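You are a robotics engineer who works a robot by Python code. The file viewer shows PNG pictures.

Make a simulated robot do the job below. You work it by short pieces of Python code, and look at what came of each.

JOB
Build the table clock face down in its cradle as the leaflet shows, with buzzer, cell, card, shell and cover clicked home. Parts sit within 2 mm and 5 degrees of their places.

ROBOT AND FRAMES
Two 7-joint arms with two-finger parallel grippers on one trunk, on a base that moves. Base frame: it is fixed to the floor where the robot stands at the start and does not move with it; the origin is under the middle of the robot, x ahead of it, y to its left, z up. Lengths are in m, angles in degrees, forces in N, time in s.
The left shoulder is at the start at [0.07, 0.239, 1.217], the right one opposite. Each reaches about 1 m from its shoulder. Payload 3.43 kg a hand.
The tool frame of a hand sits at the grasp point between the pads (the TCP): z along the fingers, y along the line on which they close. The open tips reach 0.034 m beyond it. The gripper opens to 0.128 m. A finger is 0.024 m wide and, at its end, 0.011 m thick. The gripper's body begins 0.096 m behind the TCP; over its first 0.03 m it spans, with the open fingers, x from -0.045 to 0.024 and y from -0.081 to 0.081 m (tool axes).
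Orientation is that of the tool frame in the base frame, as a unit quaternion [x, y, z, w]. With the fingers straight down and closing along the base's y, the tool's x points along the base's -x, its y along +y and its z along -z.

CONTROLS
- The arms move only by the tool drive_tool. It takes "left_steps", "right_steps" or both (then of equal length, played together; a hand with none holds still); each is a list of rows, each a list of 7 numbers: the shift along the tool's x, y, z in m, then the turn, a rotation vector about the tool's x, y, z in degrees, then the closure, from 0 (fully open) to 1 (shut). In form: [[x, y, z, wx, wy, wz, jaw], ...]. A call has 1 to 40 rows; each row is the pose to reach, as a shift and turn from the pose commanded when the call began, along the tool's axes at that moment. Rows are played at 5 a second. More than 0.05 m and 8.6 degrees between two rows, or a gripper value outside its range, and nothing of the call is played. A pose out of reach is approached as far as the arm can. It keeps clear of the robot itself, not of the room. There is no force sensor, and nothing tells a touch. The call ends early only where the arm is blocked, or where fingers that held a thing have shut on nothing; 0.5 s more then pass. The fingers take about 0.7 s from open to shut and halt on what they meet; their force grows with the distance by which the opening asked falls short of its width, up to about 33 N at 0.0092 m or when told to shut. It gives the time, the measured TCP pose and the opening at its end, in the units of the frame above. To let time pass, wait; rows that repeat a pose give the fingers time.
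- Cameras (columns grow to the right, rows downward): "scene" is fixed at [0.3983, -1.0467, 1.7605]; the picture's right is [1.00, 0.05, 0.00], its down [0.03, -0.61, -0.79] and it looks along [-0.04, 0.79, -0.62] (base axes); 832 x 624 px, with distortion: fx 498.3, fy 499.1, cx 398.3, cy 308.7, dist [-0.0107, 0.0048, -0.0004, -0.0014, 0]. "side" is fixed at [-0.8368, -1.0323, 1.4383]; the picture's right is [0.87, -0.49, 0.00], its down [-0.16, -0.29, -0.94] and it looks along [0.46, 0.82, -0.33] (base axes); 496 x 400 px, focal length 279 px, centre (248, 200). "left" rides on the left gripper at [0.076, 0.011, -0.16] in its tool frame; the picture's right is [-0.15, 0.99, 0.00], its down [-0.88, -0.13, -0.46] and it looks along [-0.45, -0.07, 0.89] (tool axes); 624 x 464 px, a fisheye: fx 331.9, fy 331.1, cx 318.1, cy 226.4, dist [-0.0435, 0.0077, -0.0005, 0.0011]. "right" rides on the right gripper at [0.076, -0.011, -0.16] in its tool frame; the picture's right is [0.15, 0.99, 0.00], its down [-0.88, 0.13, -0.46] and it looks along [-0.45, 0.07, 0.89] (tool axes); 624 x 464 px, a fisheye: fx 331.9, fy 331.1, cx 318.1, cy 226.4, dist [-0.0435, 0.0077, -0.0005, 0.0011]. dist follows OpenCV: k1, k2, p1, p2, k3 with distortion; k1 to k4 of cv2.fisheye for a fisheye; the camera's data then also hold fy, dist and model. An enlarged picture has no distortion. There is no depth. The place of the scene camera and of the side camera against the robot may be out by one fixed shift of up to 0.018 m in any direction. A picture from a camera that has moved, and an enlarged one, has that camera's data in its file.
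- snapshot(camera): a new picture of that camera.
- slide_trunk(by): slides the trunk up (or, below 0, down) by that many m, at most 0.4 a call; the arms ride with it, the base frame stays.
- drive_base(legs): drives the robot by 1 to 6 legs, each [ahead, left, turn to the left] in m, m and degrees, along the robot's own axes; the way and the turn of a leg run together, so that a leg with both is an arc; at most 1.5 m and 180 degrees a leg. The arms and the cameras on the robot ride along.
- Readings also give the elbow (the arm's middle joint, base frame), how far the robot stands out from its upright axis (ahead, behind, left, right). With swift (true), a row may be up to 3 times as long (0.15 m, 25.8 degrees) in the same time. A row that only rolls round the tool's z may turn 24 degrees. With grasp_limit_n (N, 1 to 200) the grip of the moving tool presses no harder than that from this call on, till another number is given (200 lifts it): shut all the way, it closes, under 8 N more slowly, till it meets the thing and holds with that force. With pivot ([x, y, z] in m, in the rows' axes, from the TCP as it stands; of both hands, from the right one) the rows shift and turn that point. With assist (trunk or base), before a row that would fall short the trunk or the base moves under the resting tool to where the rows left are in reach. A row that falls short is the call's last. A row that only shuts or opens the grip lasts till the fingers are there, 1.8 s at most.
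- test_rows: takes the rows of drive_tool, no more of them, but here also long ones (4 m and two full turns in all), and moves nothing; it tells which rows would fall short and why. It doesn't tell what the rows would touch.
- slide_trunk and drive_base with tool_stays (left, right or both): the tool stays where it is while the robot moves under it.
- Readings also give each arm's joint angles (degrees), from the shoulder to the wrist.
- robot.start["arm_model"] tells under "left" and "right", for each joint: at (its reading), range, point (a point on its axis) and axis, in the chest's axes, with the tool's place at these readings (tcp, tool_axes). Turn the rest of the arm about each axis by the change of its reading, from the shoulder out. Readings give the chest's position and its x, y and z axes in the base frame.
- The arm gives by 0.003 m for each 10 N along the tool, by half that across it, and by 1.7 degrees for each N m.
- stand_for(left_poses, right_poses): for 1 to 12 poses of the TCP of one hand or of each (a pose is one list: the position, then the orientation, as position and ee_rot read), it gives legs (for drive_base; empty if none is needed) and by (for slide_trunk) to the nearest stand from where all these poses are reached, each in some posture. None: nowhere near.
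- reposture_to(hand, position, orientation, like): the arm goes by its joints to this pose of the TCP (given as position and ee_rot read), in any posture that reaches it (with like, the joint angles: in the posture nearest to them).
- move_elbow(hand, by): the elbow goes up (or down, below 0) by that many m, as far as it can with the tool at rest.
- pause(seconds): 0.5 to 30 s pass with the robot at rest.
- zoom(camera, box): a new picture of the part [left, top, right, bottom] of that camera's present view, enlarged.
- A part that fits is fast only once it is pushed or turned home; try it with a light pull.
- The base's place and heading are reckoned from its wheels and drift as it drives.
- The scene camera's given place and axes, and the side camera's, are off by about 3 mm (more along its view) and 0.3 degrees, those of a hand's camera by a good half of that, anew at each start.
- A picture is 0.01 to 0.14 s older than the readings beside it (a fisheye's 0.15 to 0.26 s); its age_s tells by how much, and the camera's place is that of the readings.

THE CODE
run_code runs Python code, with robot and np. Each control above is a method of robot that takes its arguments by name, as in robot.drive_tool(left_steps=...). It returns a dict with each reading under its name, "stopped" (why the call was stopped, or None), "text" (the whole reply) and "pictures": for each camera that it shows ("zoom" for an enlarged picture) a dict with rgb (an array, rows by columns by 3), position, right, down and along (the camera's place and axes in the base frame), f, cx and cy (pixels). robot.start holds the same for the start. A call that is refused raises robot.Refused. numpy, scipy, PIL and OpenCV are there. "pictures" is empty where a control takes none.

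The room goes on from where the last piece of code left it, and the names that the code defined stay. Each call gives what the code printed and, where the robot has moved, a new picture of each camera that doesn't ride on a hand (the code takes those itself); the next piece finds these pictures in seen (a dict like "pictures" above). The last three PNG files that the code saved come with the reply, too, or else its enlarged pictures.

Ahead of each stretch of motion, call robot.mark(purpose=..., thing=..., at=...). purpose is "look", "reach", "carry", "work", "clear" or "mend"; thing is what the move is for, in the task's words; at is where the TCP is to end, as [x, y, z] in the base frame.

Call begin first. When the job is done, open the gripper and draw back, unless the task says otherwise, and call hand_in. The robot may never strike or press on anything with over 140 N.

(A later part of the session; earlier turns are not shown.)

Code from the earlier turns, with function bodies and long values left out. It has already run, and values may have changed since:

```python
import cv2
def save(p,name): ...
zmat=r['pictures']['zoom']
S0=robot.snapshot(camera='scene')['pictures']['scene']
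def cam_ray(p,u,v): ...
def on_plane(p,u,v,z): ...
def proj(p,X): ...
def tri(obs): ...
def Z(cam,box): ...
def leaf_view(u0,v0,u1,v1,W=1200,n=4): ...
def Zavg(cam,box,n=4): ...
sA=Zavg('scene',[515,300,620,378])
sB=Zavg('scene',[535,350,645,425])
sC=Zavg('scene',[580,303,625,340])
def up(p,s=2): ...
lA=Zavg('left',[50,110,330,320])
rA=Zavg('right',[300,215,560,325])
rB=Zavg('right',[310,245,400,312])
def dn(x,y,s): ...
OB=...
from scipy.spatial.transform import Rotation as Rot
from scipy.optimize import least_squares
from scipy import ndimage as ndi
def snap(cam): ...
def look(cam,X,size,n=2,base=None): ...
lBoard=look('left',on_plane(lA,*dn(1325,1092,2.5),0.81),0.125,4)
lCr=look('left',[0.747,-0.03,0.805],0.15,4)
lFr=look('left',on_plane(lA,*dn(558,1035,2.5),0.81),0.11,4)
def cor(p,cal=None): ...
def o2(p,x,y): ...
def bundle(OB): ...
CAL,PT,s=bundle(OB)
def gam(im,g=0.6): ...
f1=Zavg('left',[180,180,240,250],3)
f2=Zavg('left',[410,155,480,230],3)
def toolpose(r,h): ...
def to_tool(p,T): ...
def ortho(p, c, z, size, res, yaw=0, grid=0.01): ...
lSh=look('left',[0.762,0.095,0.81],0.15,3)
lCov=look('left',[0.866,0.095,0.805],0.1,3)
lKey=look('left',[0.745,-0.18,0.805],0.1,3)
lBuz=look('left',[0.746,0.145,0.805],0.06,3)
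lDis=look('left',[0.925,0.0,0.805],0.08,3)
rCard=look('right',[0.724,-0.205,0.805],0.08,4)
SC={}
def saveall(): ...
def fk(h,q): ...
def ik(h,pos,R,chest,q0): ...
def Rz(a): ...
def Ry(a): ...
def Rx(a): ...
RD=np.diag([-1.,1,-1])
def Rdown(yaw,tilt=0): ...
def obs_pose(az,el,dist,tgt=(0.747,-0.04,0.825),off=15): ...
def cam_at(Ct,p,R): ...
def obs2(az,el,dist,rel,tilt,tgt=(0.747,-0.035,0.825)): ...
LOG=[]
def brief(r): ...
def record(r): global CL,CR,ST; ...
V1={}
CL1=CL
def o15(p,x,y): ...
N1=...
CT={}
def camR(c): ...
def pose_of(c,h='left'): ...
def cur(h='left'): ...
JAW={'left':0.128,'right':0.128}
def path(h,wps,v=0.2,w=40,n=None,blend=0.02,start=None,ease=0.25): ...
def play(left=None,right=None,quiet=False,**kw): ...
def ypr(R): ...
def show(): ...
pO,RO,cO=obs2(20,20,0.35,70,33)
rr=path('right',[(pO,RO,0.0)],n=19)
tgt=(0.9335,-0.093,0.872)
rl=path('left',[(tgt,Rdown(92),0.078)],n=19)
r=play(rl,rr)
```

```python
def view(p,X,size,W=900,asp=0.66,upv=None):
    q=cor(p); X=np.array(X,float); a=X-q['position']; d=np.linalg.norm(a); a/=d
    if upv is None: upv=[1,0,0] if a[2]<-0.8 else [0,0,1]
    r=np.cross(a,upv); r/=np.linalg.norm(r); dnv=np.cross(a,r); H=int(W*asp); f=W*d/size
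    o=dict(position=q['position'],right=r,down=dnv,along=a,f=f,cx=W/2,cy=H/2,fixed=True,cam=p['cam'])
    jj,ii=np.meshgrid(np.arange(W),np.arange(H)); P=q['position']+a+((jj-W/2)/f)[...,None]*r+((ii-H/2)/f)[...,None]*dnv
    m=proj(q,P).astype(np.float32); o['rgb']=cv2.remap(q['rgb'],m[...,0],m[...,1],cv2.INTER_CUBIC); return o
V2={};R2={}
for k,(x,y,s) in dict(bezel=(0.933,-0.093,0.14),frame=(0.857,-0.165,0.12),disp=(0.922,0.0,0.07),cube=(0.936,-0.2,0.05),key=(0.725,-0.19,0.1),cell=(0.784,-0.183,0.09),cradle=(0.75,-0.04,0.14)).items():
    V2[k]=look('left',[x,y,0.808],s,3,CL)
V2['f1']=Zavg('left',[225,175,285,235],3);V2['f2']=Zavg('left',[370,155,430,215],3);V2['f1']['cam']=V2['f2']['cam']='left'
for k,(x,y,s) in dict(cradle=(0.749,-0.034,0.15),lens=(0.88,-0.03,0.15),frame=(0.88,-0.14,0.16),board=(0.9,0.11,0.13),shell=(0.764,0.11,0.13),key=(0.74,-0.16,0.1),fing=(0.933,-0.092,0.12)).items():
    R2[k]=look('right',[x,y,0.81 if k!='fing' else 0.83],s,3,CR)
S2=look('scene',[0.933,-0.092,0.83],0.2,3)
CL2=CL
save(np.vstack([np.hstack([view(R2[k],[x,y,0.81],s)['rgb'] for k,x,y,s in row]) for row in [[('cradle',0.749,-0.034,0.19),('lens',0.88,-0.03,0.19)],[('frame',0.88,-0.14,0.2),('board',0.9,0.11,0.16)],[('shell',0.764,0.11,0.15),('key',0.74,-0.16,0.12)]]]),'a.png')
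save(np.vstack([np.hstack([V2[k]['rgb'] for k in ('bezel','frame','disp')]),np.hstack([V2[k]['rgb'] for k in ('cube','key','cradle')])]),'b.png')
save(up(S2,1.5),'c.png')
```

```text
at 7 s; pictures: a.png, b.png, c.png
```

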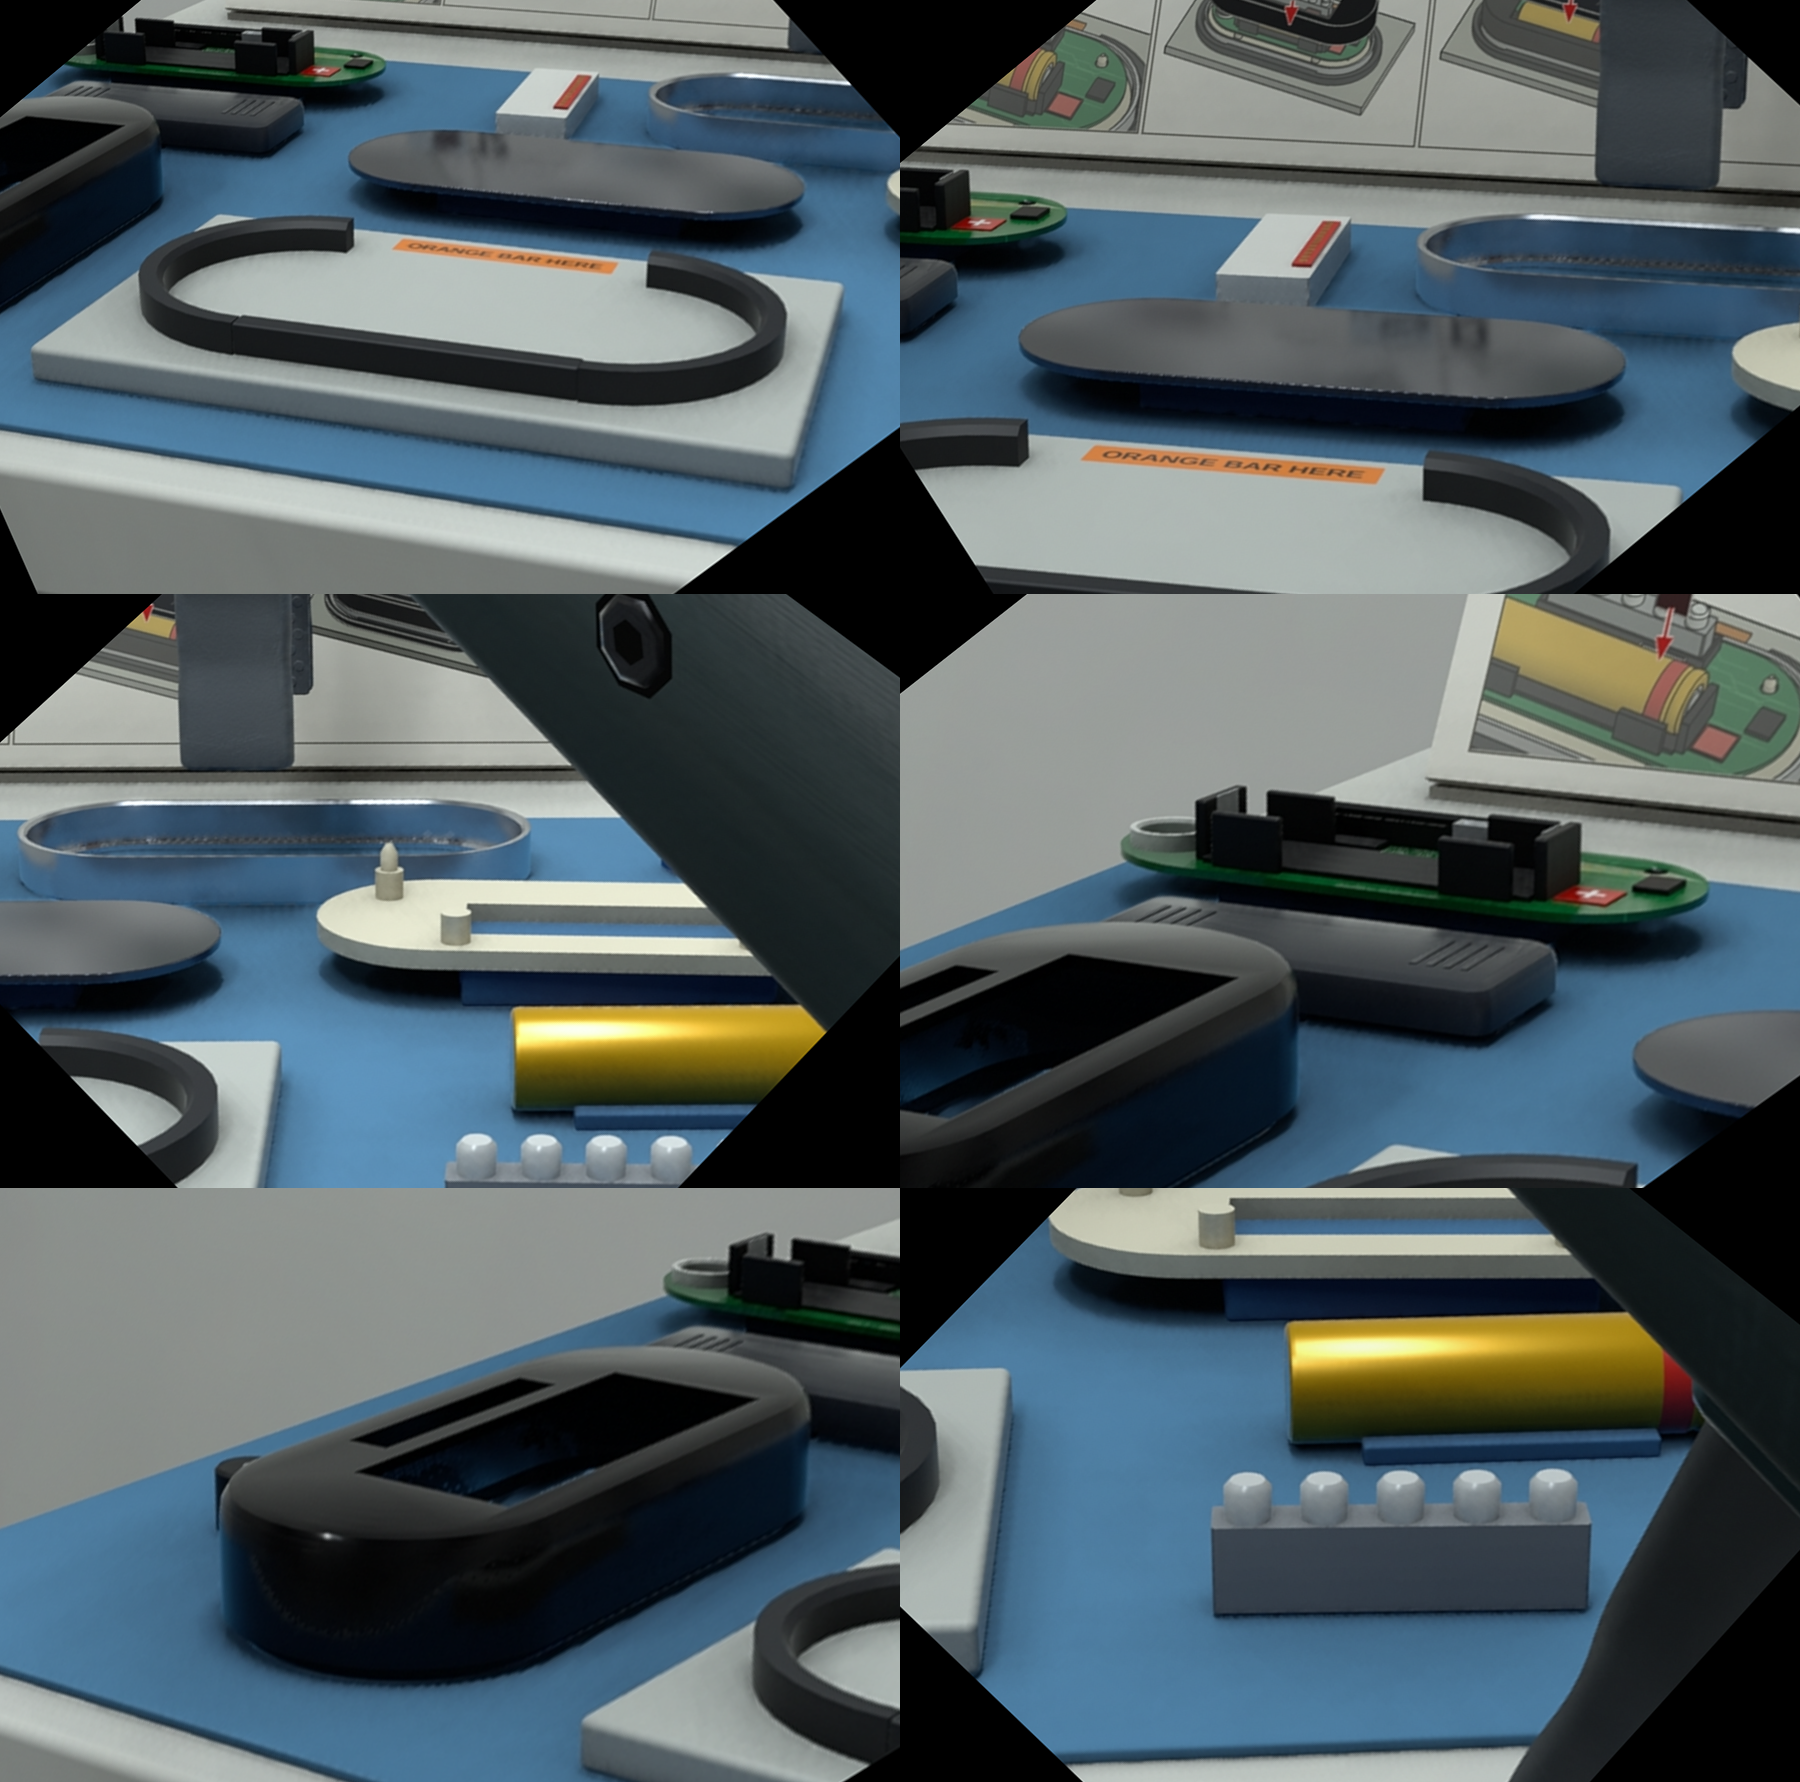

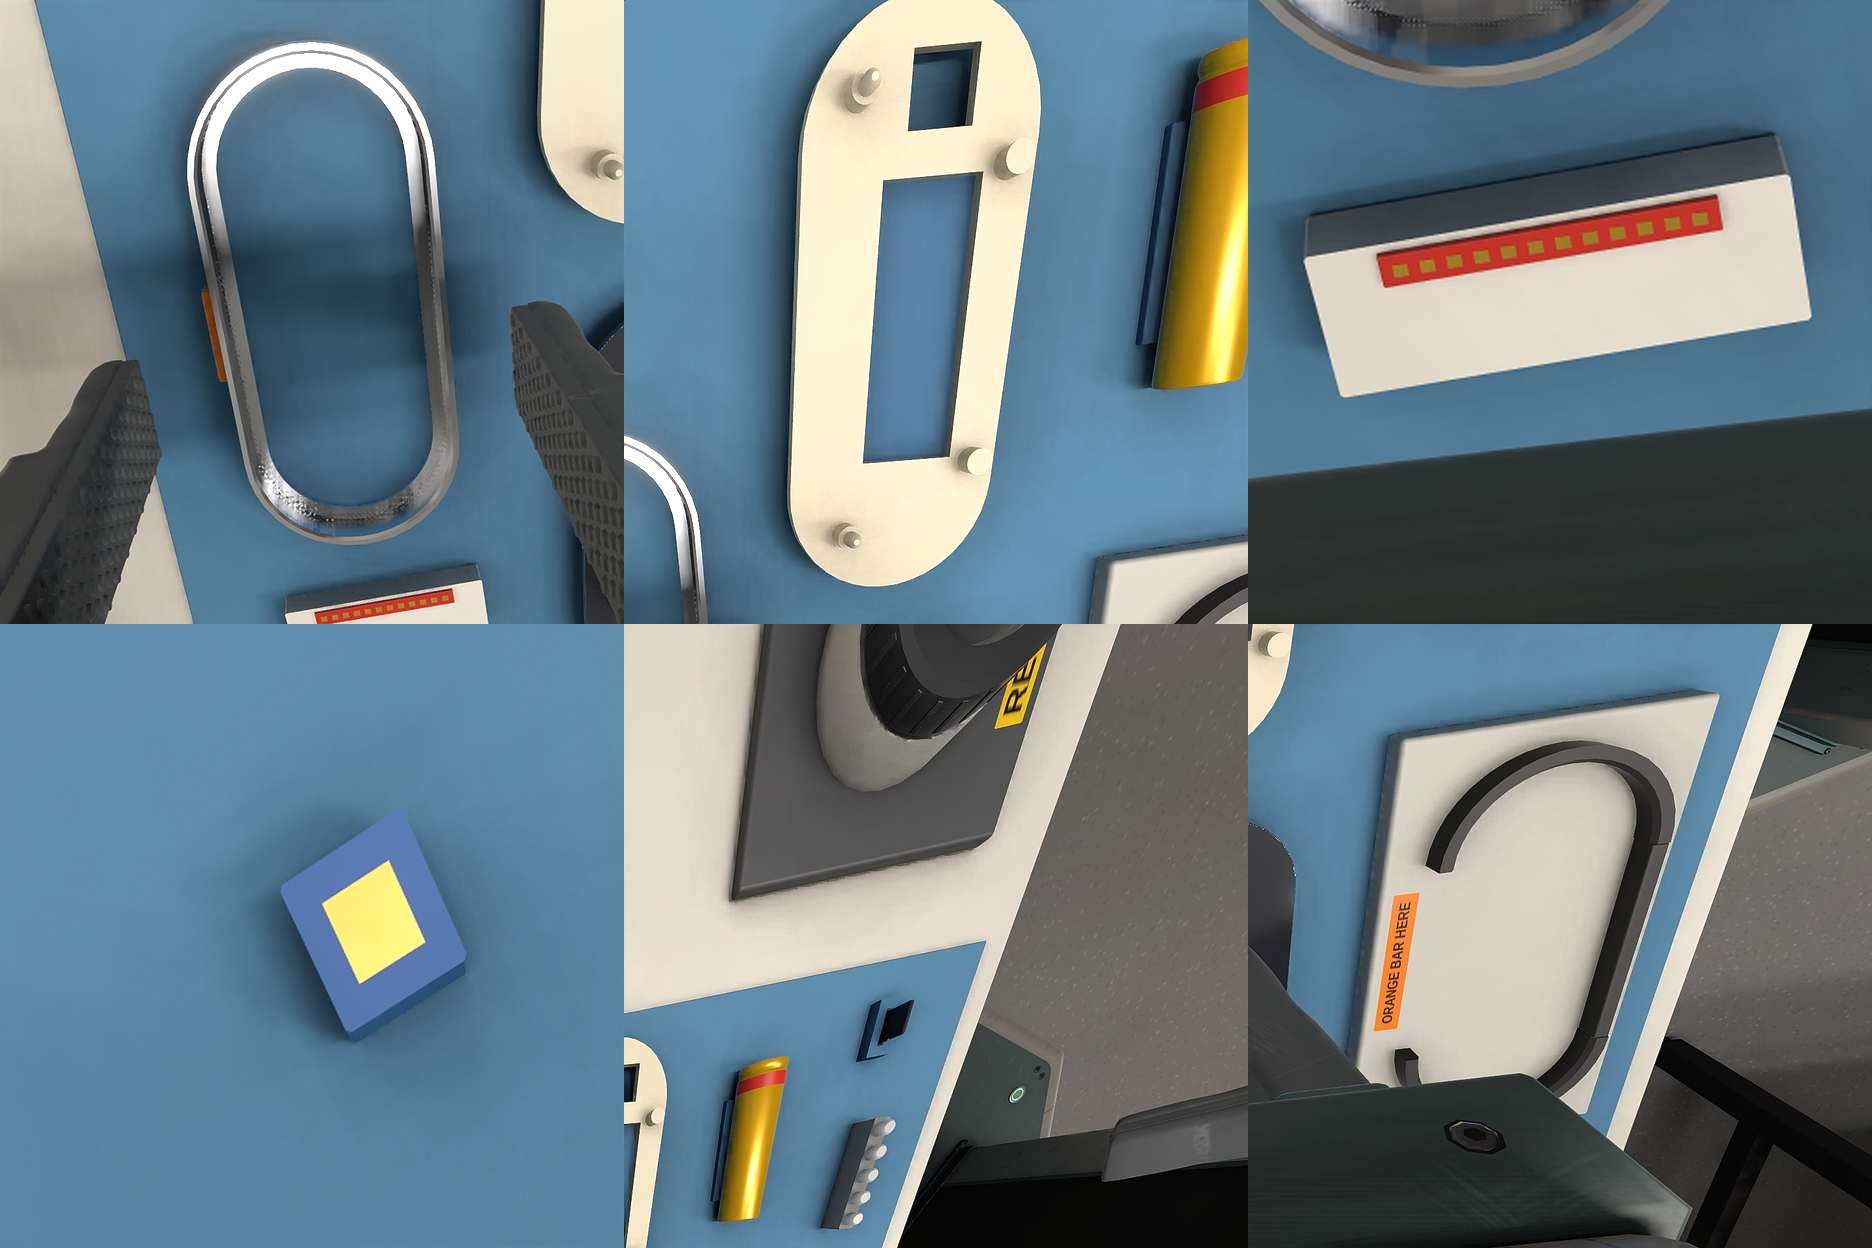

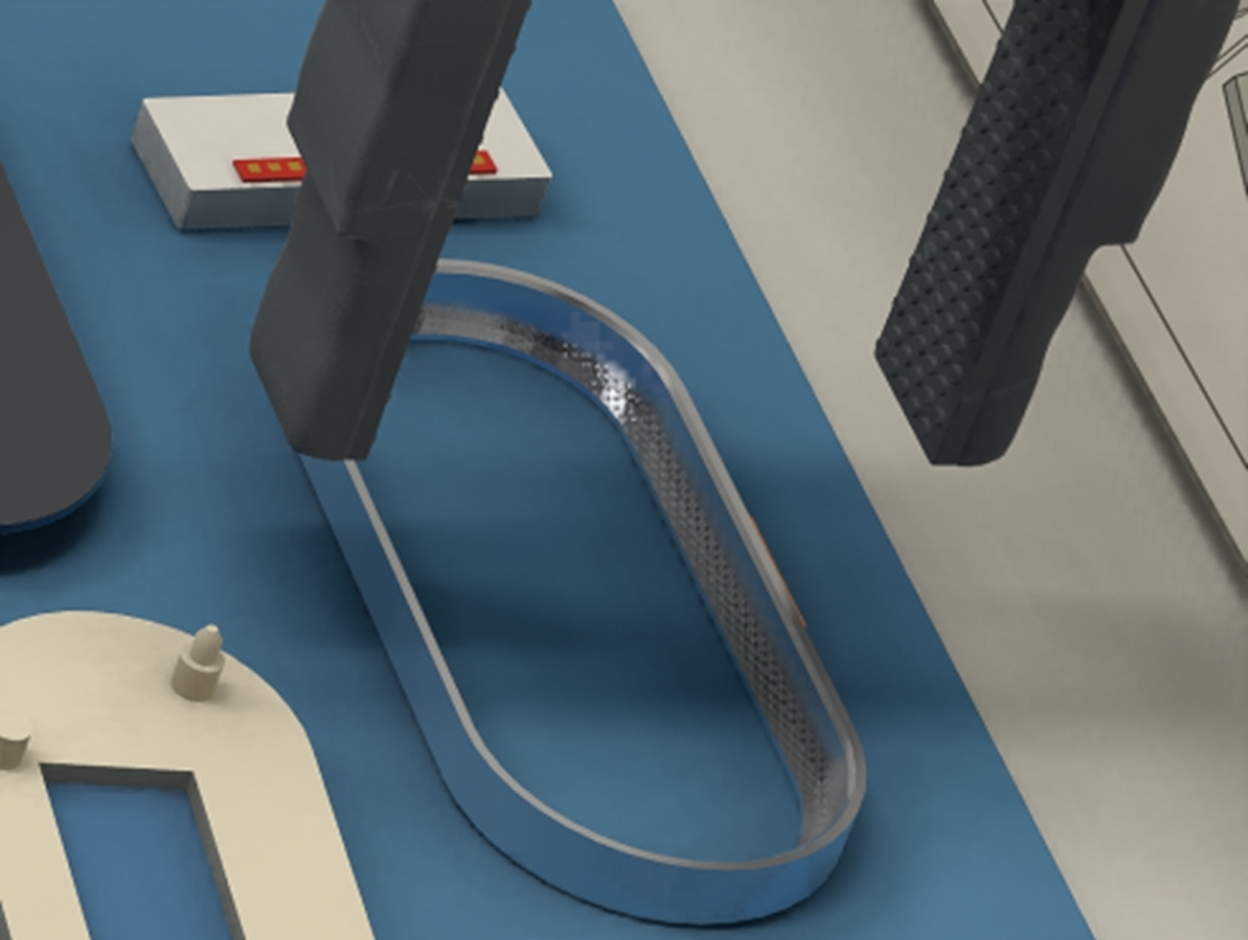

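```python
PAR={}
def setobj(n,x,y,z,yaw,**d):
    PAR.update({n+'.x':x,n+'.y':y,n+'.z':z,n+'.yaw':yaw,n+'.rx':0.,n+'.ry':0.}); PAR.update({n+'.'+k:float(v) for k,v in d.items()})
def objT(n,P=None):
    P=P or PAR
    return np.array([P[n+'.x'],P[n+'.y'],P[n+'.z']])/1e3, Rot.from_euler('zyx',[P[n+'.yaw'],P[n+'.ry'],P[n+'.rx']],degrees=True).as_matrix()
def setT(n,t,R):
    e=Rot.from_matrix(R).as_euler('zyx',degrees=True)
    PAR.update({n+'.x':t[0]*1e3,n+'.y':t[1]*1e3,n+'.z':t[2]*1e3,n+'.yaw':e[0],n+'.ry':e[1],n+'.rx':e[2]})
def stad(R,a,cx=0,cy=0,na=30,ns=20):
    th=(np.arange(na)+.5)/na*np.pi; n1=np.c_[np.cos(th),np.sin(th)]; s=((np.arange(ns)+.5)/max(ns,1)*2-1)*a
    pts=np.r_[n1*R+[0,a],-n1*R-[0,a],np.c_[np.full(ns,R),s],np.c_[np.full(ns,-R),s]]+[cx,cy]
    return pts,np.r_[n1,-n1,np.tile([1,0],(ns,1)),np.tile([-1,0],(ns,1))]
def rect(w,l,cx=0,cy=0,nw=6,nl=12,fr=0.85):
    a=np.linspace(-fr,fr,nw)*w/2; b=np.linspace(-fr,fr,nl)*l/2
    pts=np.r_[np.c_[a,np.full(nw,l/2)],np.c_[a,np.full(nw,-l/2)],np.c_[np.full(nl,w/2),b],np.c_[np.full(nl,-w/2),b]]+[cx,cy]
    return pts,np.r_[np.tile([0,1],(nw,1)),np.tile([0,-1],(nw,1)),np.tile([1,0],(nl,1)),np.tile([-1,0],(nl,1))]
def circ(R,cx=0,cy=0,n=16):
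    th=(np.arange(n)+.5)/n*2*np.pi; nn=np.c_[np.cos(th),np.sin(th)]; return nn*R+[cx,cy],nn
# kinds: 0 flat mark, 1 top edge (both), 2 top edge silhouette only, 3 bottom edge (wall faces camera), 4 silhouette in steep views only, 9 draw only
def cv_(o,z,kind,h=0,hole=False):
    pts,n=o; N=len(pts); n=-n if hole else n
    return np.c_[pts,np.full(N,z),n,np.zeros(N),np.full(N,kind),np.full(N,h),-n[:,1],n[:,0],np.zeros(N)]
MOD={}
class G:
    def __init__(s,n,P): s.n=n; s.P=P
    def __getattr__(s,k): return s.P[s.n+'.'+k]
MOD['cradle']=lambda g:[cv_(stad(g.Ro,g.a,ns=0),g.h,2),cv_(stad(g.Ro,g.a,ns=0),0,3,g.h),cv_(stad(g.Ri,g.a,ns=0),0,3,g.h,True),cv_(stad(g.Ri,g.a,ns=0),g.hi,4,0,True),cv_(rect(g.lw,g.ll,g.lx,g.ly,4,20),0.05,0)]
setobj('cradle',749.0,-36.5,806,2.3,Ro=34,Ri=29.6,a=34.5,h=7,hi=5.5,lw=8,ll=52,lx=37.5,ly=0)
MOD['bezel']=lambda g:[cv_(stad(g.R,g.a),0,1,g.H),cv_(stad(g.R,g.a),-g.H,9,g.H),cv_(stad(g.Rf,g.a),-g.df,4,0,True),cv_(stad(g.Ri,g.a),0,9,0,True)]
setobj('bezel',934,-93,809.5,2.3,R=29,a=34.5,H=12,Rf=23,df=10.5,Ri=27.3)
MOD['lens']=lambda g:[cv_(stad(g.R,g.a),0,2),cv_(stad(g.R,g.a),-g.H,9,g.H)]
setobj('lens',845,-31,807.5,2.3,R=26.3,a=34.5,H=1.5)
MOD['frame']=lambda g:[cv_(stad(g.R,g.a),0,1,g.H),cv_(stad(g.R,g.a),-g.H,3,g.H),cv_(rect(g.ww,g.wl,g.wx,g.wy,8,16),0,1,g.H,True),cv_(rect(g.sw,g.sl,g.sx,g.sy,6,6),0,1,g.H,True)]
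setobj('frame',857.5,-171.5,811.6,-1.8,R=26.3,a=34.5,H=4,ww=21.6,wl=57.8,wx=-4,wy=0,sw=13.6,sl=13.6,sx=-4.5,sy=-44)
MOD['disp']=lambda g:[cv_(rect(g.w,g.l,0,0,8,16),0,1,g.H),cv_(rect(g.w,g.l,0,0,8,16),-g.H,9,g.H),cv_(rect(g.sw,g.sl,g.sx,0,3,14),g.sh,2)]
setobj('disp',924,-1,806.5,-85,w=20.6,l=56.8,H=9,sw=5,sl=40,sx=6.5,sh=0.6)
MOD['cube']=lambda g:[cv_(rect(g.s,g.s,0,0,6,6,0.75),0.05,0),cv_(rect(g.w,g.w,0,0,8,8),0,1,g.H),cv_(rect(g.w,g.w,0,0,8,8),-g.H,9,g.H)]
setobj('cube',938,-199,807,24,w=12.4,s=6.8,H=9.5)
MOD['mat']=lambda g:[cv_(rect(g.w,g.l,0,0,60,80,0.98),0,2)]
setobj('mat',836,-31,797.5,2.4,w=302,l=425)
def camera(p,P=None):
    if p.get('fixed'): return p
    P=P or PAR; R=camR(p); t=np.array(p['position'],float)
    for pre in ((['he.'] if p['cam']=='left' else [])+['st.'+p.get('st',p['cam'])+'.']):
        if pre+'0' in P:
            d=np.array([P[pre+str(i)] for i in range(6)])/1e3; t=t+R@d[:3]; R=R@Rot.from_rotvec(d[3:]).as_matrix()
    q=dict(p); q['position']=t; q['right'],q['down'],q['along']=R.T; q['fixed']=True; return q
cor_old=cor
def newst(n):
    for i in range(6): PAR['st.%s.%d'%(n,i)]=0.
    return ['st.%s.%d'%(n,i) for i in range(6)]
def stk(n): return ['st.%s.%d'%(n,i) for i in range(6)]
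for i in range(6): PAR['he.%d'%i]=CAL['left'][i]*1e3
Rw=Rz(0.3); tw=np.array([0.85,-0.03,0])+[0.0025,-0.0027,0]-Rw@[0.85,-0.03,0]
PICS={'L0':[lA,lBoard,lCr,lFr,lSh,lCov,lKey,lBuz,lDis,f1,f2],'R0':[rA,rB,rCard],'scene':list(SC.values())+[S0,S2,sA,sB,sC,zmat],'L1':list(V1.values()),'L2':list(V2.values()),'right':list(R2.values())}
for s_,ps in PICS.items():
    newst(s_)
    for p in ps: p['st']=s_
    if s_ in ('L0','R0','scene'):
        o=cor_old(ps[0]); b=camera(ps[0]); Rb=camR(b)
        d=np.r_[Rb.T@(Rw@o['position']+tw-b['position']),Rot.from_matrix(Rb.T@Rw@camR(o)).as_rotvec()]*1e3
        for i in range(6): PAR['st.%s.%d'%(s_,i)]=d[i]
cor=camera
def model(n,P=None):
    P=P or PAR; A=np.vstack(MOD[n](G(n,P))); t,R=objT(n,P)
    return A[:,:3]@R.T/1e3+t,A[:,3:6]@R.T,A[:,6],A[:,7],A[:,8:11]@R.T,R[:,2]
def visible(q,M,draw=False):
    X,Nn,kind,h,Tn,upv=M; V=q['position']-X; V/=np.linalg.norm(V,axis=1)[:,None]; fc=(V*Nn).sum(1); vz=V@upv
    uv=proj(q,X); tt=proj(q,X+Tn*1e-4)-uv; tt/=np.linalg.norm(tt,axis=1)[:,None]+1e-12; nn=np.c_[-tt[:,1],tt[:,0]]
    wall=np.abs(((proj(q,X-upv*h[:,None]/1e3)-uv)*nn).sum(1))
    ok=(kind==0)|((kind==1)&((fc<0)|(wall>5)))|((kind==2)&(fc<0))|((kind==3)&(fc>0)&(wall>5))|((kind==4)&(fc<0)&(-fc<0.5*vz))|((kind==5)&(fc>0.15))
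    if draw: ok|=(kind==9)&((fc>0)|(h==0))
    H,W=q['rgb'].shape[:2]; ok&=(uv[:,0]>6)&(uv[:,0]<W-7)&(uv[:,1]>6)&(uv[:,1]<H-7)
    for (t,R,lo,hi) in q.get('occ',[]):
        o=(X-t)@R; d=(q['position']-X)@R; d[np.abs(d)<1e-9]=1e-9; a=(lo-o)/d; b=(hi-o)/d
        t0=np.minimum(a,b).max(1); t1=np.maximum(a,b).min(1); ok&=~((t0<t1)&(t1>0)&(t0<1))
    return ok,uv,nn
def measure(p,n,rmm,thr=4,rel=0.5):
    q=camera(p); M=model(n); ok,uv,nn=visible(q,M); idx=np.where(ok)[0]
    if len(idx)==0: return None
    mmpx=np.mean((M[0][idx]-q['position'])@q['along'])/q['f']*1e3; r=max(2.5,rmm/mmpx)
    s=np.arange(-r-1,r+1.01,0.25); uv=uv[idx]; nn=nn[idx]; tt=np.c_[nn[:,1],-nn[:,0]]
    if 'fl' not in p: p['fl']=cv2.GaussianBlur(p['rgb'].astype(np.float32),(0,0),0.7)
    pr=0
    for k in (-2,-1,0,1,2):
        m=(uv[:,None]+nn[:,None]*s[None,:,None]+tt[:,None]*k).astype(np.float32); pr=pr+cv2.remap(p['fl'],m[...,0],m[...,1],cv2.INTER_LINEAR,borderMode=cv2.BORDER_REPLICATE)/5
    g=np.linalg.norm(ndi.gaussian_filter1d(pr,2,axis=1,order=1),axis=2)*4
    I=[];U=[];Nn=[]
    for i in range(len(idx)):
        a=g[i]; pk=np.where((a[1:-1]>a[:-2])&(a[1:-1]>=a[2:])&(a[1:-1]>thr)&(a[1:-1]>rel*a.max())&(np.abs(s[1:-1])<r))[0]+1
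        if len(pk)==0: continue
        j=pk[np.argmin(np.abs(s[pk]))]; off=s[j]+0.25*0.5*(a[j-1]-a[j+1])/(a[j-1]-2*a[j]+a[j+1])
        I.append(idx[i]);U.append(uv[i]+nn[i]*off);Nn.append(nn[i])
    if len(I)<3: return None
    return dict(p=p,n=n,I=np.array(I),U=np.array(U),N=np.array(Nn),mmpx=mmpx,sig=np.hypot(0.04,0.3*max(mmpx,0.4 if p['cam']=='scene' else 0)))
def gres(g,P):
    return ((proj(camera(g['p'],P),model(g['n'],P)[0][g['I']])-g['U'])*g['N']).sum(1)*g['mmpx']
def dep(g,k): return k.startswith(g['n']+'.') or k.startswith('st.'+g['p'].get('st',g['p']['cam'])+'.') or (k.startswith('he.') and g['p']['cam']=='left')
def fit(pairs,free,radii=(3,2,1,0.6,0.4),prior=None,verbose=True,damp=3.0,thr=4):
    x0=np.array([PAR[k] for k in free])
    for rm in radii:
        Gs=[g for g in (measure(p,n,rm,thr) for p,n in pairs) if g]
        r0=[gres(g,PAR) for g in Gs]; off=np.r_[0,np.cumsum([len(r) for r in r0])]; sig=np.concatenate([np.full(len(r),g['sig']) for r,g in zip(r0,Gs)])
        J=np.zeros((off[-1],len(free))); p0=prior(PAR) if prior else np.zeros(0); Jp=np.zeros((len(p0),len(free)))
        for j,k in enumerate(free):
            P=dict(PAR); P[k]+=0.01
            for i,g in enumerate(Gs):
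                if dep(g,k): J[off[i]:off[i+1],j]=(gres(g,P)-r0[i])/0.01
            if prior: Jp[:,j]=(prior(P)-p0)/0.01
        r=np.concatenate(r0); dx=np.zeros(len(free)); xc=np.array([PAR[k] for k in free])
        for it in range(15):
            e=r+J@dx; sc=np.maximum(sig*1.5,rm*0.25); w=1/(1+(e/sc)**2)**2/sig**2/4
            Hh=J.T@(J*w[:,None])+Jp.T@Jp+np.eye(len(free))/damp**2
            dx=-np.linalg.solve(Hh,J.T@(w*r)+Jp.T@p0+(xc-x0)/damp**2)
        for k,d in zip(free,dx): PAR[k]+=d
    sd=np.sqrt(np.diag(np.linalg.inv(Hh)))
    if verbose:
        print(' | '.join('%s/%s n%d %.2f'%(g['p'].get('st',g['p']['cam']),g['n'],len(g['I']),np.median(np.abs(gres(g,PAR)))) for g in Gs))
        print(', '.join('%s %.2f(%.2f)'%(k,PAR[k],s) for k,s in zip(free,sd)))
    return dict(zip(free,sd))
def overlay(p,ns,s=1.0,g=1.0):
    q=camera(p); im=up(q,s).copy() if s!=1 else q['rgb'].copy()
    if g!=1: im=gam(im,g)
    for n in ns:
        M=model(n); ok,uv,_=visible(q,M,True)
        for u,k in zip(uv[ok],M[2][ok]):
            c=((u+.5)*s-.5)*16; cv2.circle(im,(int(round(c[0])),int(round(c[1]))),18,(0,255,0) if k==9 else (255,0,255),-1,cv2.LINE_AA,4)
    return im
def tile(ims,nc=3):
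    H=max(i.shape[0] for i in ims);W=max(i.shape[1] for i in ims); nr=(len(ims)+nc-1)//nc; o=np.zeros((nr*H,min(nc,len(ims))*W,3),np.uint8)
    for k,i in enumerate(ims): o[k//nc*H:k//nc*H+i.shape[0],k%nc*W:k%nc*W+i.shape[1]]=i
    return o
ALL=['cradle','bezel','lens','frame','disp','cube','mat']
save(tile([overlay(p,ALL) for p in (V1['bezel'],V1['frame'],V1['lens'],V2['bezel'],V2['frame'],V2['cradle'],R2['cradle'],R2['frame'],V1['cube'])]),'a.png')
```

```text
at 7 s; pictures: a.png
```

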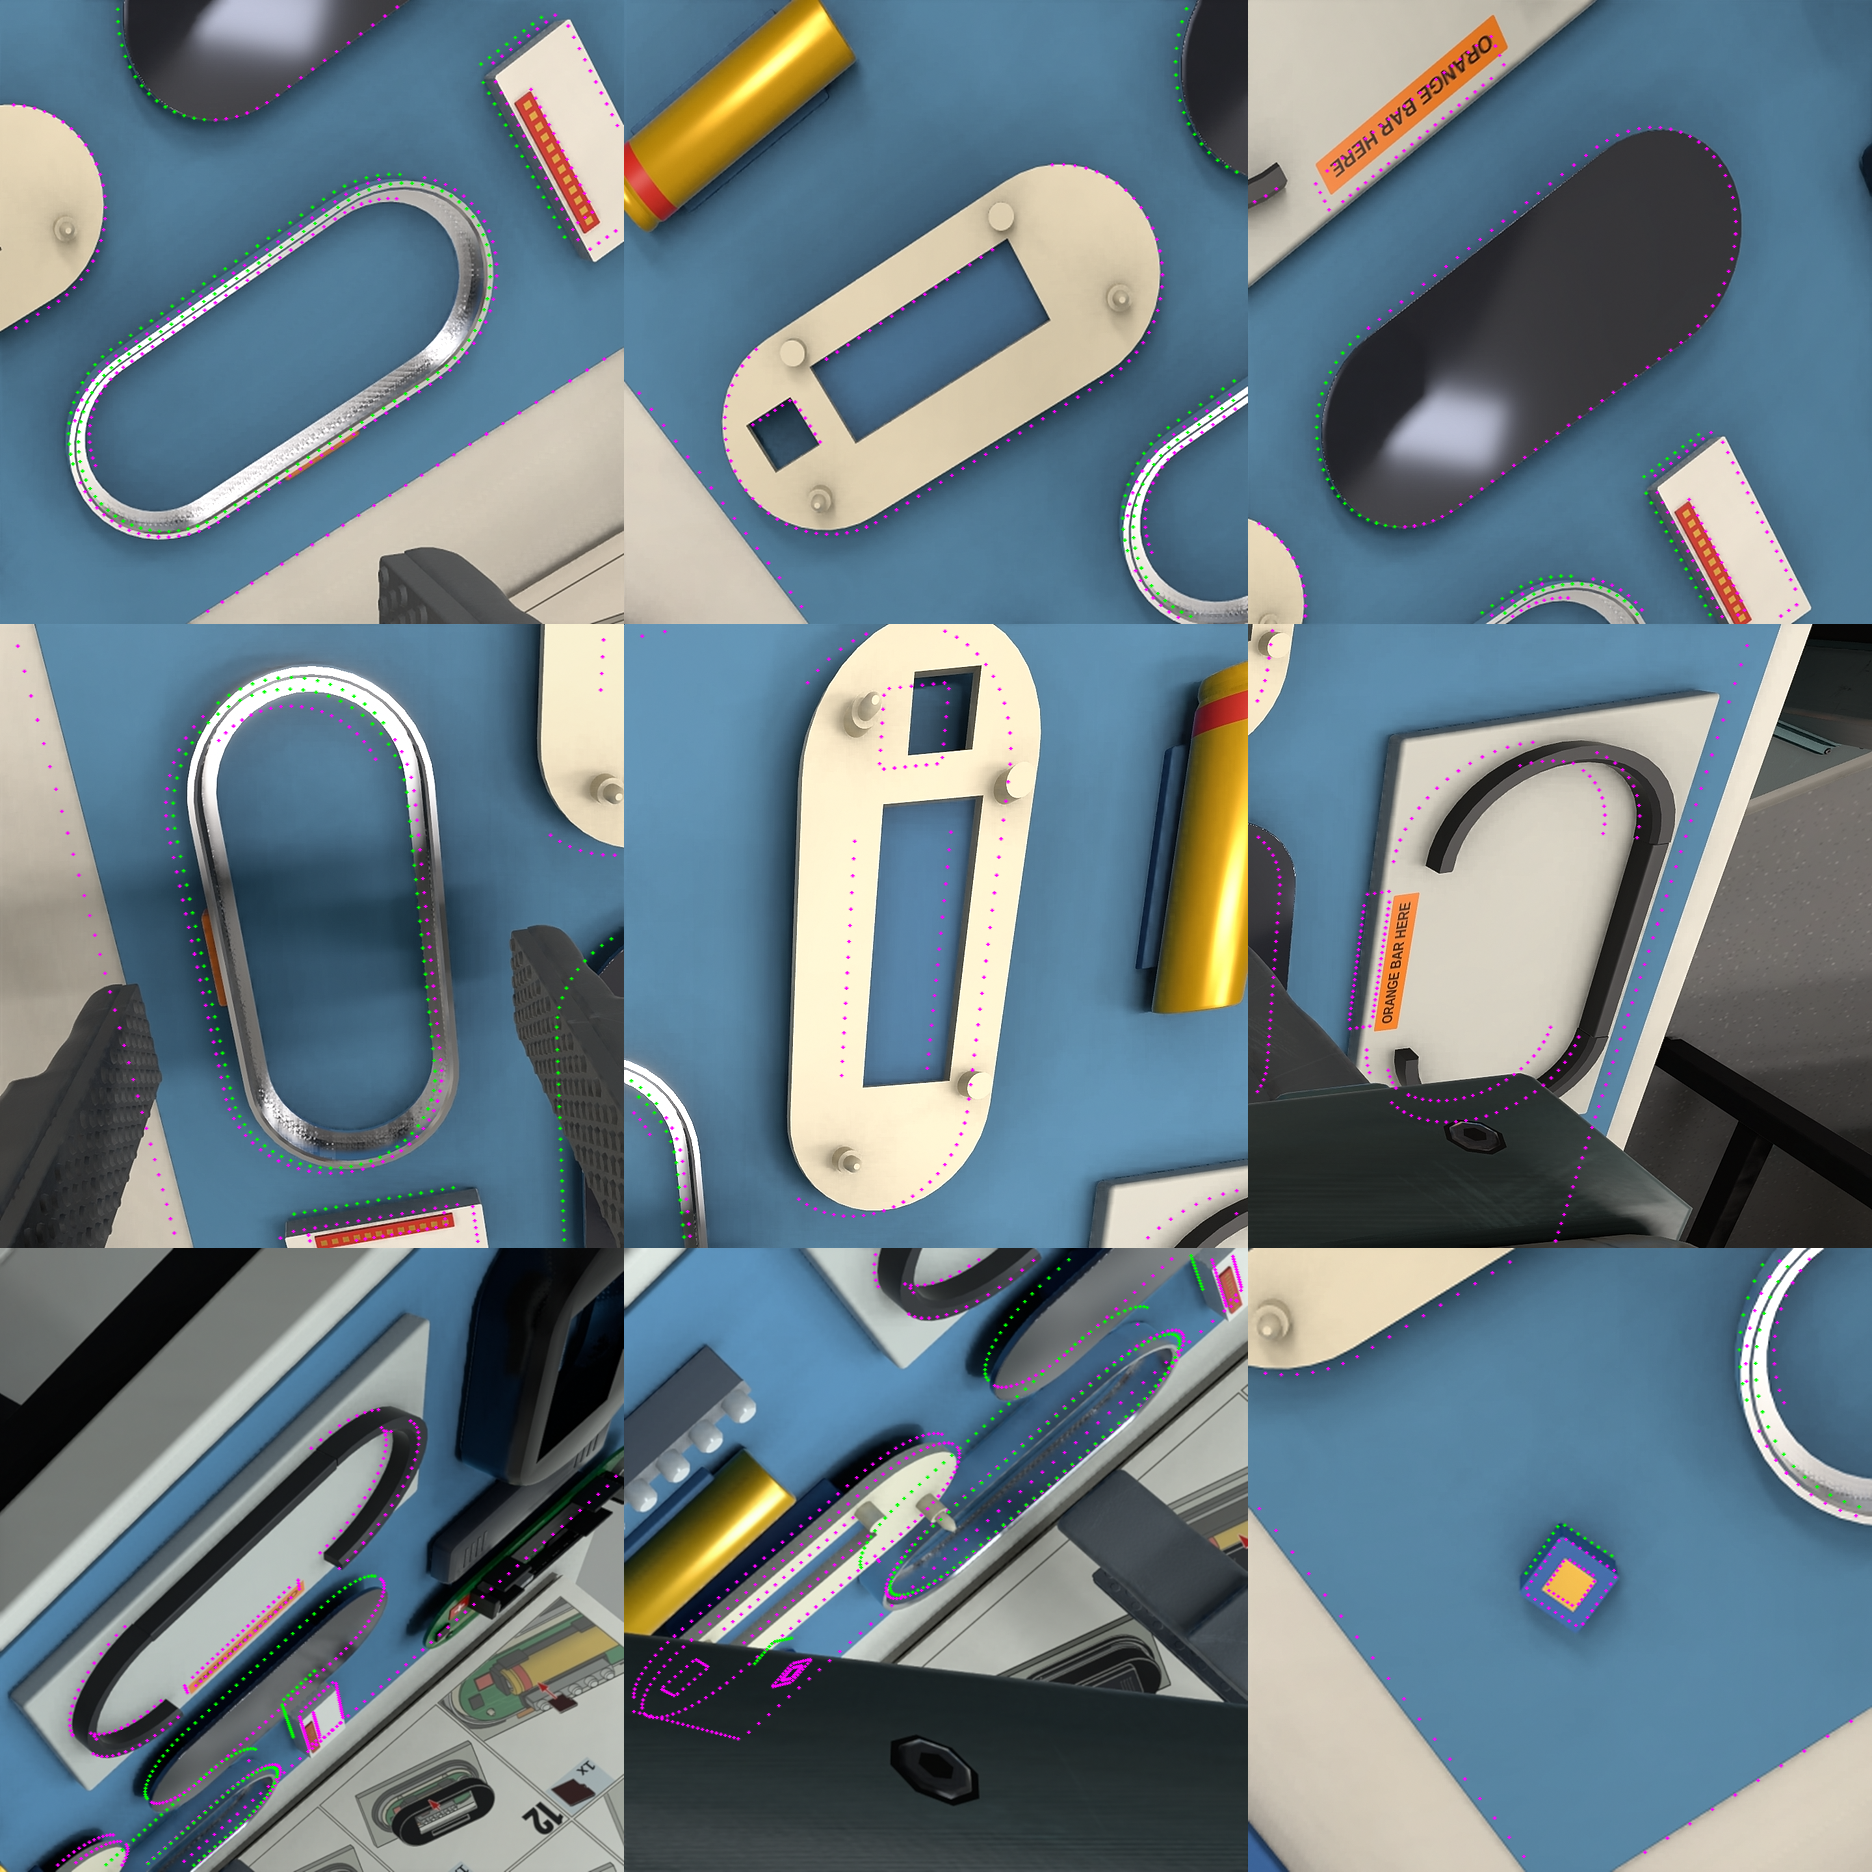

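```python
for k,o in N1.items():
    if len([1 for q in OB[k] if q[0] is o[0]])==0: OB[k].append(o)
F=V2['frame'];C=V2['cradle']
for k,o in dict(wFR=(F,260,180),wNR=(F,359,171),wNL=(F,327,458),wFL=(F,239,464),sFR=(F,290,48),sNR=(F,358,41),sNL=(F,349,125),sFL=(F,284,131),labRF=(C,147,272),labRN=(C,171,269),labLN=(C,149,405),labLF=(C,126,407),matNR=(V2['key'],362,316)).items(): OB[k].append(o)
OB['cube']=[(V2['cube'],374,298),(V1['cube'],321,337),o2(sB,1505,832)]
OB['padN']=[(V1['disp'],205,328),(V2['disp'],452,219),o2(SC['bezel'],411,92)]
OB['padF']=[(V1['disp'],302,510),(V2['disp'],152,270),o2(SC['bezel'],709,81)]
TIPS=[(f1,631,238,(11.7,-64.3,34)),(f1,737,585,(-11.7,-64.3,34)),(f2,174,197,(11.7,64.3,34)),(f2,172,578,(-11.7,64.3,34))]
def camtool(p,P=None):
    P=P or PAR; t,R=CT['left']; d=np.array([P['he.%d'%i] for i in range(6)])/1e3
    q=dict(p); q['position']=t+R@d[:3]; q['right'],q['down'],q['along']=(R@Rot.from_rotvec(d[3:]).as_matrix()).T; q['fixed']=True; return q
LST=['L1','L2']
def prior_cal(P):
    r=[P['he.%d'%i]/(2.0 if i<3 else 3.5) for i in range(6)]
    for s_ in LST: r+=[P['st.%s.%d'%(s_,i)]/(0.15 if i<3 else 0.4) for i in range(6)]
    q=camera(lA,P); P0=dict(P); P0.update({k:0 for k in stk('L0')}); q0=camera(lA,P0)
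    rv=Rot.from_matrix(camR(q)@camR(q0).T).as_rotvec(); r+=[(q['position'][2]-q0['position'][2])/0.0003,rv[0]/0.0006,rv[1]/0.0006]
    for p,u,v,X in TIPS: r+=list((on_plane(camtool(p,P),*dn(u,v,1.5),0.034)[:2]*1e3-X[:2])/0.7)
    return np.array(r)
def bundle2(OB,free):
    ks=list(OB); X0=np.array([tri([(camera(p),u,v) for p,u,v in OB[k]])[0] for k in ks])*1e3; nf=len(free)
    def f(x):
        P=dict(PAR); P.update(zip(free,x[:nf])); X=x[nf:].reshape(-1,3)/1e3; r=[]; cache={}
        for k,Q in zip(ks,X):
            for p,u,v in OB[k]:
                if id(p) not in cache: cache[id(p)]=camera(p,P)
                q=cache[id(p)]; r+=list((proj(q,Q)-[u,v])*((Q-q['position'])@q['along'])/q['f']/0.0002)
        return np.r_[r,prior_cal(P)]
    s=least_squares(f,np.r_[[PAR[k] for k in free],X0.ravel()],loss='soft_l1',max_nfev=25)
    PAR.update(zip(free,s.x[:nf])); return dict(zip(ks,s.x[nf:].reshape(-1,3)/1e3)),s
HE=['he.%d'%i for i in range(6)]
PT,s=bundle2(OB,HE+sum([stk(n) for n in('L0','R0','scene','L1','L2')],[]))
print(s.cost,prior_cal(PAR).round(1)); print([round(PAR[k],2) for k in HE])
for k in PT: print(k,PT[k],np.round(tri([(cor(p),u,v) for p,u,v in OB[k]])[1],4))
```

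```text
46.85565066609186 [-1.3 -0.5  0.  -0.5 -1.3 -0.7 -0.  -0.3  0.4  0.  -1.  -0.5 -0.2  0.  -0.1  0.1 -0.2  0.8  1.1 -2.3 -0.1  0.  -0.1  0.1 -0.1  0.2  0.1  0.   0.1]
[np.float64(-2.6), np.float64(-1.07), np.float64(0.03), np.float64(-1.69), np.float64(-4.41), np.float64(-2.46)]
matNR [ 0.6923 -0.2512  0.7992] [0.0003 0.0002 0.0004 0.0002 0.0003]
matNL [0.6764 0.1715 0.799 ] [0.0001 0.0001]
buz [0.7471 0.1391 0.8114] [0.0001 0.0002 0.0001]
crNR [ 0.7051 -0.1143  0.8067] [0.0002 0.0003 0.0003]
crFR [ 0.7922 -0.1109  0.8076] [0.0002 0.0004 0.0004]
labRN [ 0.7793 -0.0621  0.808 ] [0.0001 0.0004 0.0003 0.0001 0.0001]
labRF [ 0.787  -0.0617  0.8081] [0.0001 0.0002 0.0001 0.0001 0.0002]
labLF [ 0.785  -0.0101  0.8079] [0.0001 0.0002 0.0001 0.0001 0.0001]
k1 [ 0.7237 -0.1866  0.8175] [0.0001 0.0001 0.0002 0.0003]
k5 [ 0.724  -0.1476  0.8175] [0.0004 0.0003 0.0003 0.0001]
hR [0.9404 0.0678 0.8102] [0. 0. 0.]
hL [0.934  0.1575 0.8097] [0.     0.0001 0.    ]
kfNR [0.9352 0.086  0.8151] [0.0003 0.0003]
kfFR [0.946  0.0864 0.8156] [0.     0.0002 0.0002]
kfFL [0.9445 0.1379 0.8149] [0.     0.0001 0.0001]
kfNL [0.9341 0.1379 0.8145] [0.0001 0.0001 0.0001]
skFR [0.9326 0.0894 0.8177] [0.0002 0.0003 0.0004]
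skFL [0.9322 0.1038 0.8176] [0.     0.0001 0.0001]
skNL [0.9282 0.1036 0.8175] [0.0001 0.     0.0001]
plus [0.9166 0.0698 0.8112] [0.0001 0.0001 0.0002]
ring [0.916  0.1569 0.8132] [0.0001 0.0001]
ewNR [0.9087 0.0759 0.8218] [0.0003 0.0003]
ewFR [0.9248 0.076  0.822 ] [0.0003 0.0003]
wNR [ 0.8391 -0.202   0.8131] [0.     0.     0.0001 0.    ]
wFR [ 0.8607 -0.2027  0.8133] [0.0001 0.     0.0001 0.0001]
wFL [ 0.8629 -0.1451  0.8132] [0.0001 0.0001 0.0001 0.0002]
wNL [ 0.8413 -0.144   0.8133] [0.     0.0002 0.0001 0.0003]
sNR [ 0.8417 -0.2239  0.8132] [0.0001 0.     0.0001 0.0001]
sFR [ 0.8554 -0.2244  0.8133] [0.     0.0002 0.0002 0.0002]
sFL [ 0.8559 -0.2108  0.8132] [0.     0.0001 0.     0.0001]
sNL [ 0.8423 -0.2103  0.8132] [0.0001 0.0002 0.0001 0.0002]
pinR [ 0.8668 -0.218   0.8246] [0.0001 0.0001 0.0001]
pinL [ 0.8671 -0.128   0.8247] [0.0002 0.0002 0.0002]
labLN [ 0.7775 -0.0103  0.808 ] [0.0001 0.0002 0.0004 0.0002]
matFL [0.9764 0.1835 0.7986] [0.0001 0.0002 0.0002]
cube [ 0.9347 -0.2011  0.8105] [0.0001 0.0001 0.    ]
padN [ 0.9077 -0.0126  0.8101] [0.     0.0001 0.0001]
padF [ 0.9427 -0.0091  0.81  ] [0. 0. 0.]
at 7 s; pictures: none, as the robot has not moved
```

```python
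def hand_occ(T,w,m=0.001):
    t,R=T; o=[(t,R,np.array([-0.03,-0.085,-0.15]),np.array([0.026,0.085,-0.088]))]
    for s_ in (1,-1):
        for th,z1 in ((0.0115,0.034),(0.0175,0.0)):
            ys=sorted([s_*(w/2-m*0.6),s_*(w/2+th+m)]); o.append((t,R,np.array([-0.012-m,ys[0],-0.1]),np.array([0.012+m,ys[1],z1+m])))
    return o
for p in PICS['L0']:
    q=camera(p); R=camR(q)@camR(camtool(p)).T; p['occ']=hand_occ((q['position']-R@camtool(p)['position'],R),0.128)
for p in PICS['L1']: p['occ']=hand_occ(pose_of(CL1),0.128)
for p in PICS['L2']+[S2]: p['occ']=hand_occ(pose_of(CL2),0.08)
ROCC=hand_occ(cur('right'),0,0.003)
for p in PICS['right']: p['occ']=hand_occ(pose_of(CL2),0.08)+ROCC
setobj('cradle',746.8,-37.6,808,2.2,Ro=34,Ri=29.6,a=34.5,h=7,hi=5.5,lw=7.7,ll=51.8,lx=35.5,ly=0)
setobj('bezel',932.3,-96.5,811,2.3,R=28.5,a=34.5,H=12,Rf=23,df=10.5,Ri=27.0)
setobj('lens',844,-33,809,2.3,R=26,a=34.5,H=1.5)
setobj('frame',854.3,-173.6,813.2,-2.2,R=25.8,a=34.5,H=4,ww=21.6,wl=57.8,wx=-3.3,wy=0,sw=13.6,sl=13.6,sx=-3.8,sy=-44)
setobj('disp',924.6,-4.4,809.4,-84.3,w=20.6,l=56.8,H=10,sw=5,sl=40,sx=6.5,sh=0.6)
setobj('cube',934.7,-201.1,810.5,24,w=12.4,s=6.8,H=11)
setobj('mat',834.3,-33.8,799,2.2,w=300,l=423)
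MOD['board']=lambda g:[cv_(stad(g.R,g.a),0,2),cv_(stad(g.R,g.a),-g.H,9,g.H),cv_(circ(g.hr,g.h1x,g.h1y,12),0,2,0,True),cv_(circ(g.hr,g.h2x,g.h2y,12),0,2,0,True),cv_(rect(g.ps,g.ps,g.px,g.py,6,6),g.pz,2),
  cv_(rect(g.kw,g.kl,g.kx,g.ky,4,16),g.kz,2),cv_(rect(g.sw,g.sl,g.sx,g.sy,3,8,0.7),g.sz,2),cv_(circ(g.ro,g.bx,g.by,24),g.bz,2),cv_(circ(g.ri,g.bx,g.by,24),g.bz,2,0,True)]
setobj('board',924,112.3,810,2.1,R=23,a=34.5,H=1.6,hr=2.1,h1x=14.7,h1y=-45,h2x=11.7,h2y=45,ps=9.5,px=-9,py=-42.3,pz=0.8,kw=10.7,kl=51.7,kx=16,ky=0,kz=5,sw=4.2,sl=14.4,sx=5.8,sy=-15.8,sz=7.6,ro=8.2,ri=6.5,bx=-6.4,by=45,bz=3.2)
MOD['shell']=lambda g:[cv_(rect(g.ww,g.wl,g.wx,0,8,20),0,2,0,True),cv_(rect(g.kw,g.kl,g.kx,0,4,14),0,2,0,True),cv_(stad(g.R,g.a),-g.H,9,g.H),cv_(stad(g.R,g.a),-3,9,0)]
SH={'a':[o15(lSh,337,327),o2(sA,298,404)],'b':[o15(lSh,500,297),o2(sA,270,304)],'c':[o15(lSh,630,695),o2(sA,667,304)],'d':[o15(lSh,551,366),o2(sA,334,292)],'e':[o15(lSh,584,360),o2(sA,326,267)],'f':[o15(lSh,670,618),o2(sA,582,266)],'g':[o15(lSh,632,625),o2(sA,591,292)]}
for k,o in SH.items(): print(k,*tri([(cor(p),u,v) for p,u,v in o]))
setobj('shell',762,87,825,92.2,ww=27,wl=74,wx=-6,kw=9,kl=49,kx=16,R=28.5,a=34.5,H=26)
ALL=['cradle','bezel','lens','frame','disp','cube','mat','board','shell']
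save(tile([overlay(p,ALL) for p in (V1['board'],lBoard,lSh,V2['bezel'],V2['frame'],lCr,R2['cradle'],V1['lens'],V2['cube'])]),'a.png')
```

```text
a [0.7282 0.0705 0.8221] [0.00018429388212380876, 0.00018429388212399647]
b [0.7272 0.0988 0.8228] [5.294454617705427e-05, 5.2944546176970824e-05]
c [0.8011 0.1017 0.8229] [8.94568710387699e-05, 8.945687103893764e-05]
d [0.74   0.1037 0.8221] [6.001471913325751e-06, 6.001471913604598e-06]
e [0.7394 0.1098 0.8232] [6.539963102227251e-05, 6.53996310221006e-05]
f [0.7875 0.1124 0.823 ] [4.309819678148171e-05, 4.309819678146905e-05]
g [0.788  0.1053 0.8225] [2.5502714294798007e-05, 2.5502714295137488e-05]
at 7 s; pictures: a.png
```

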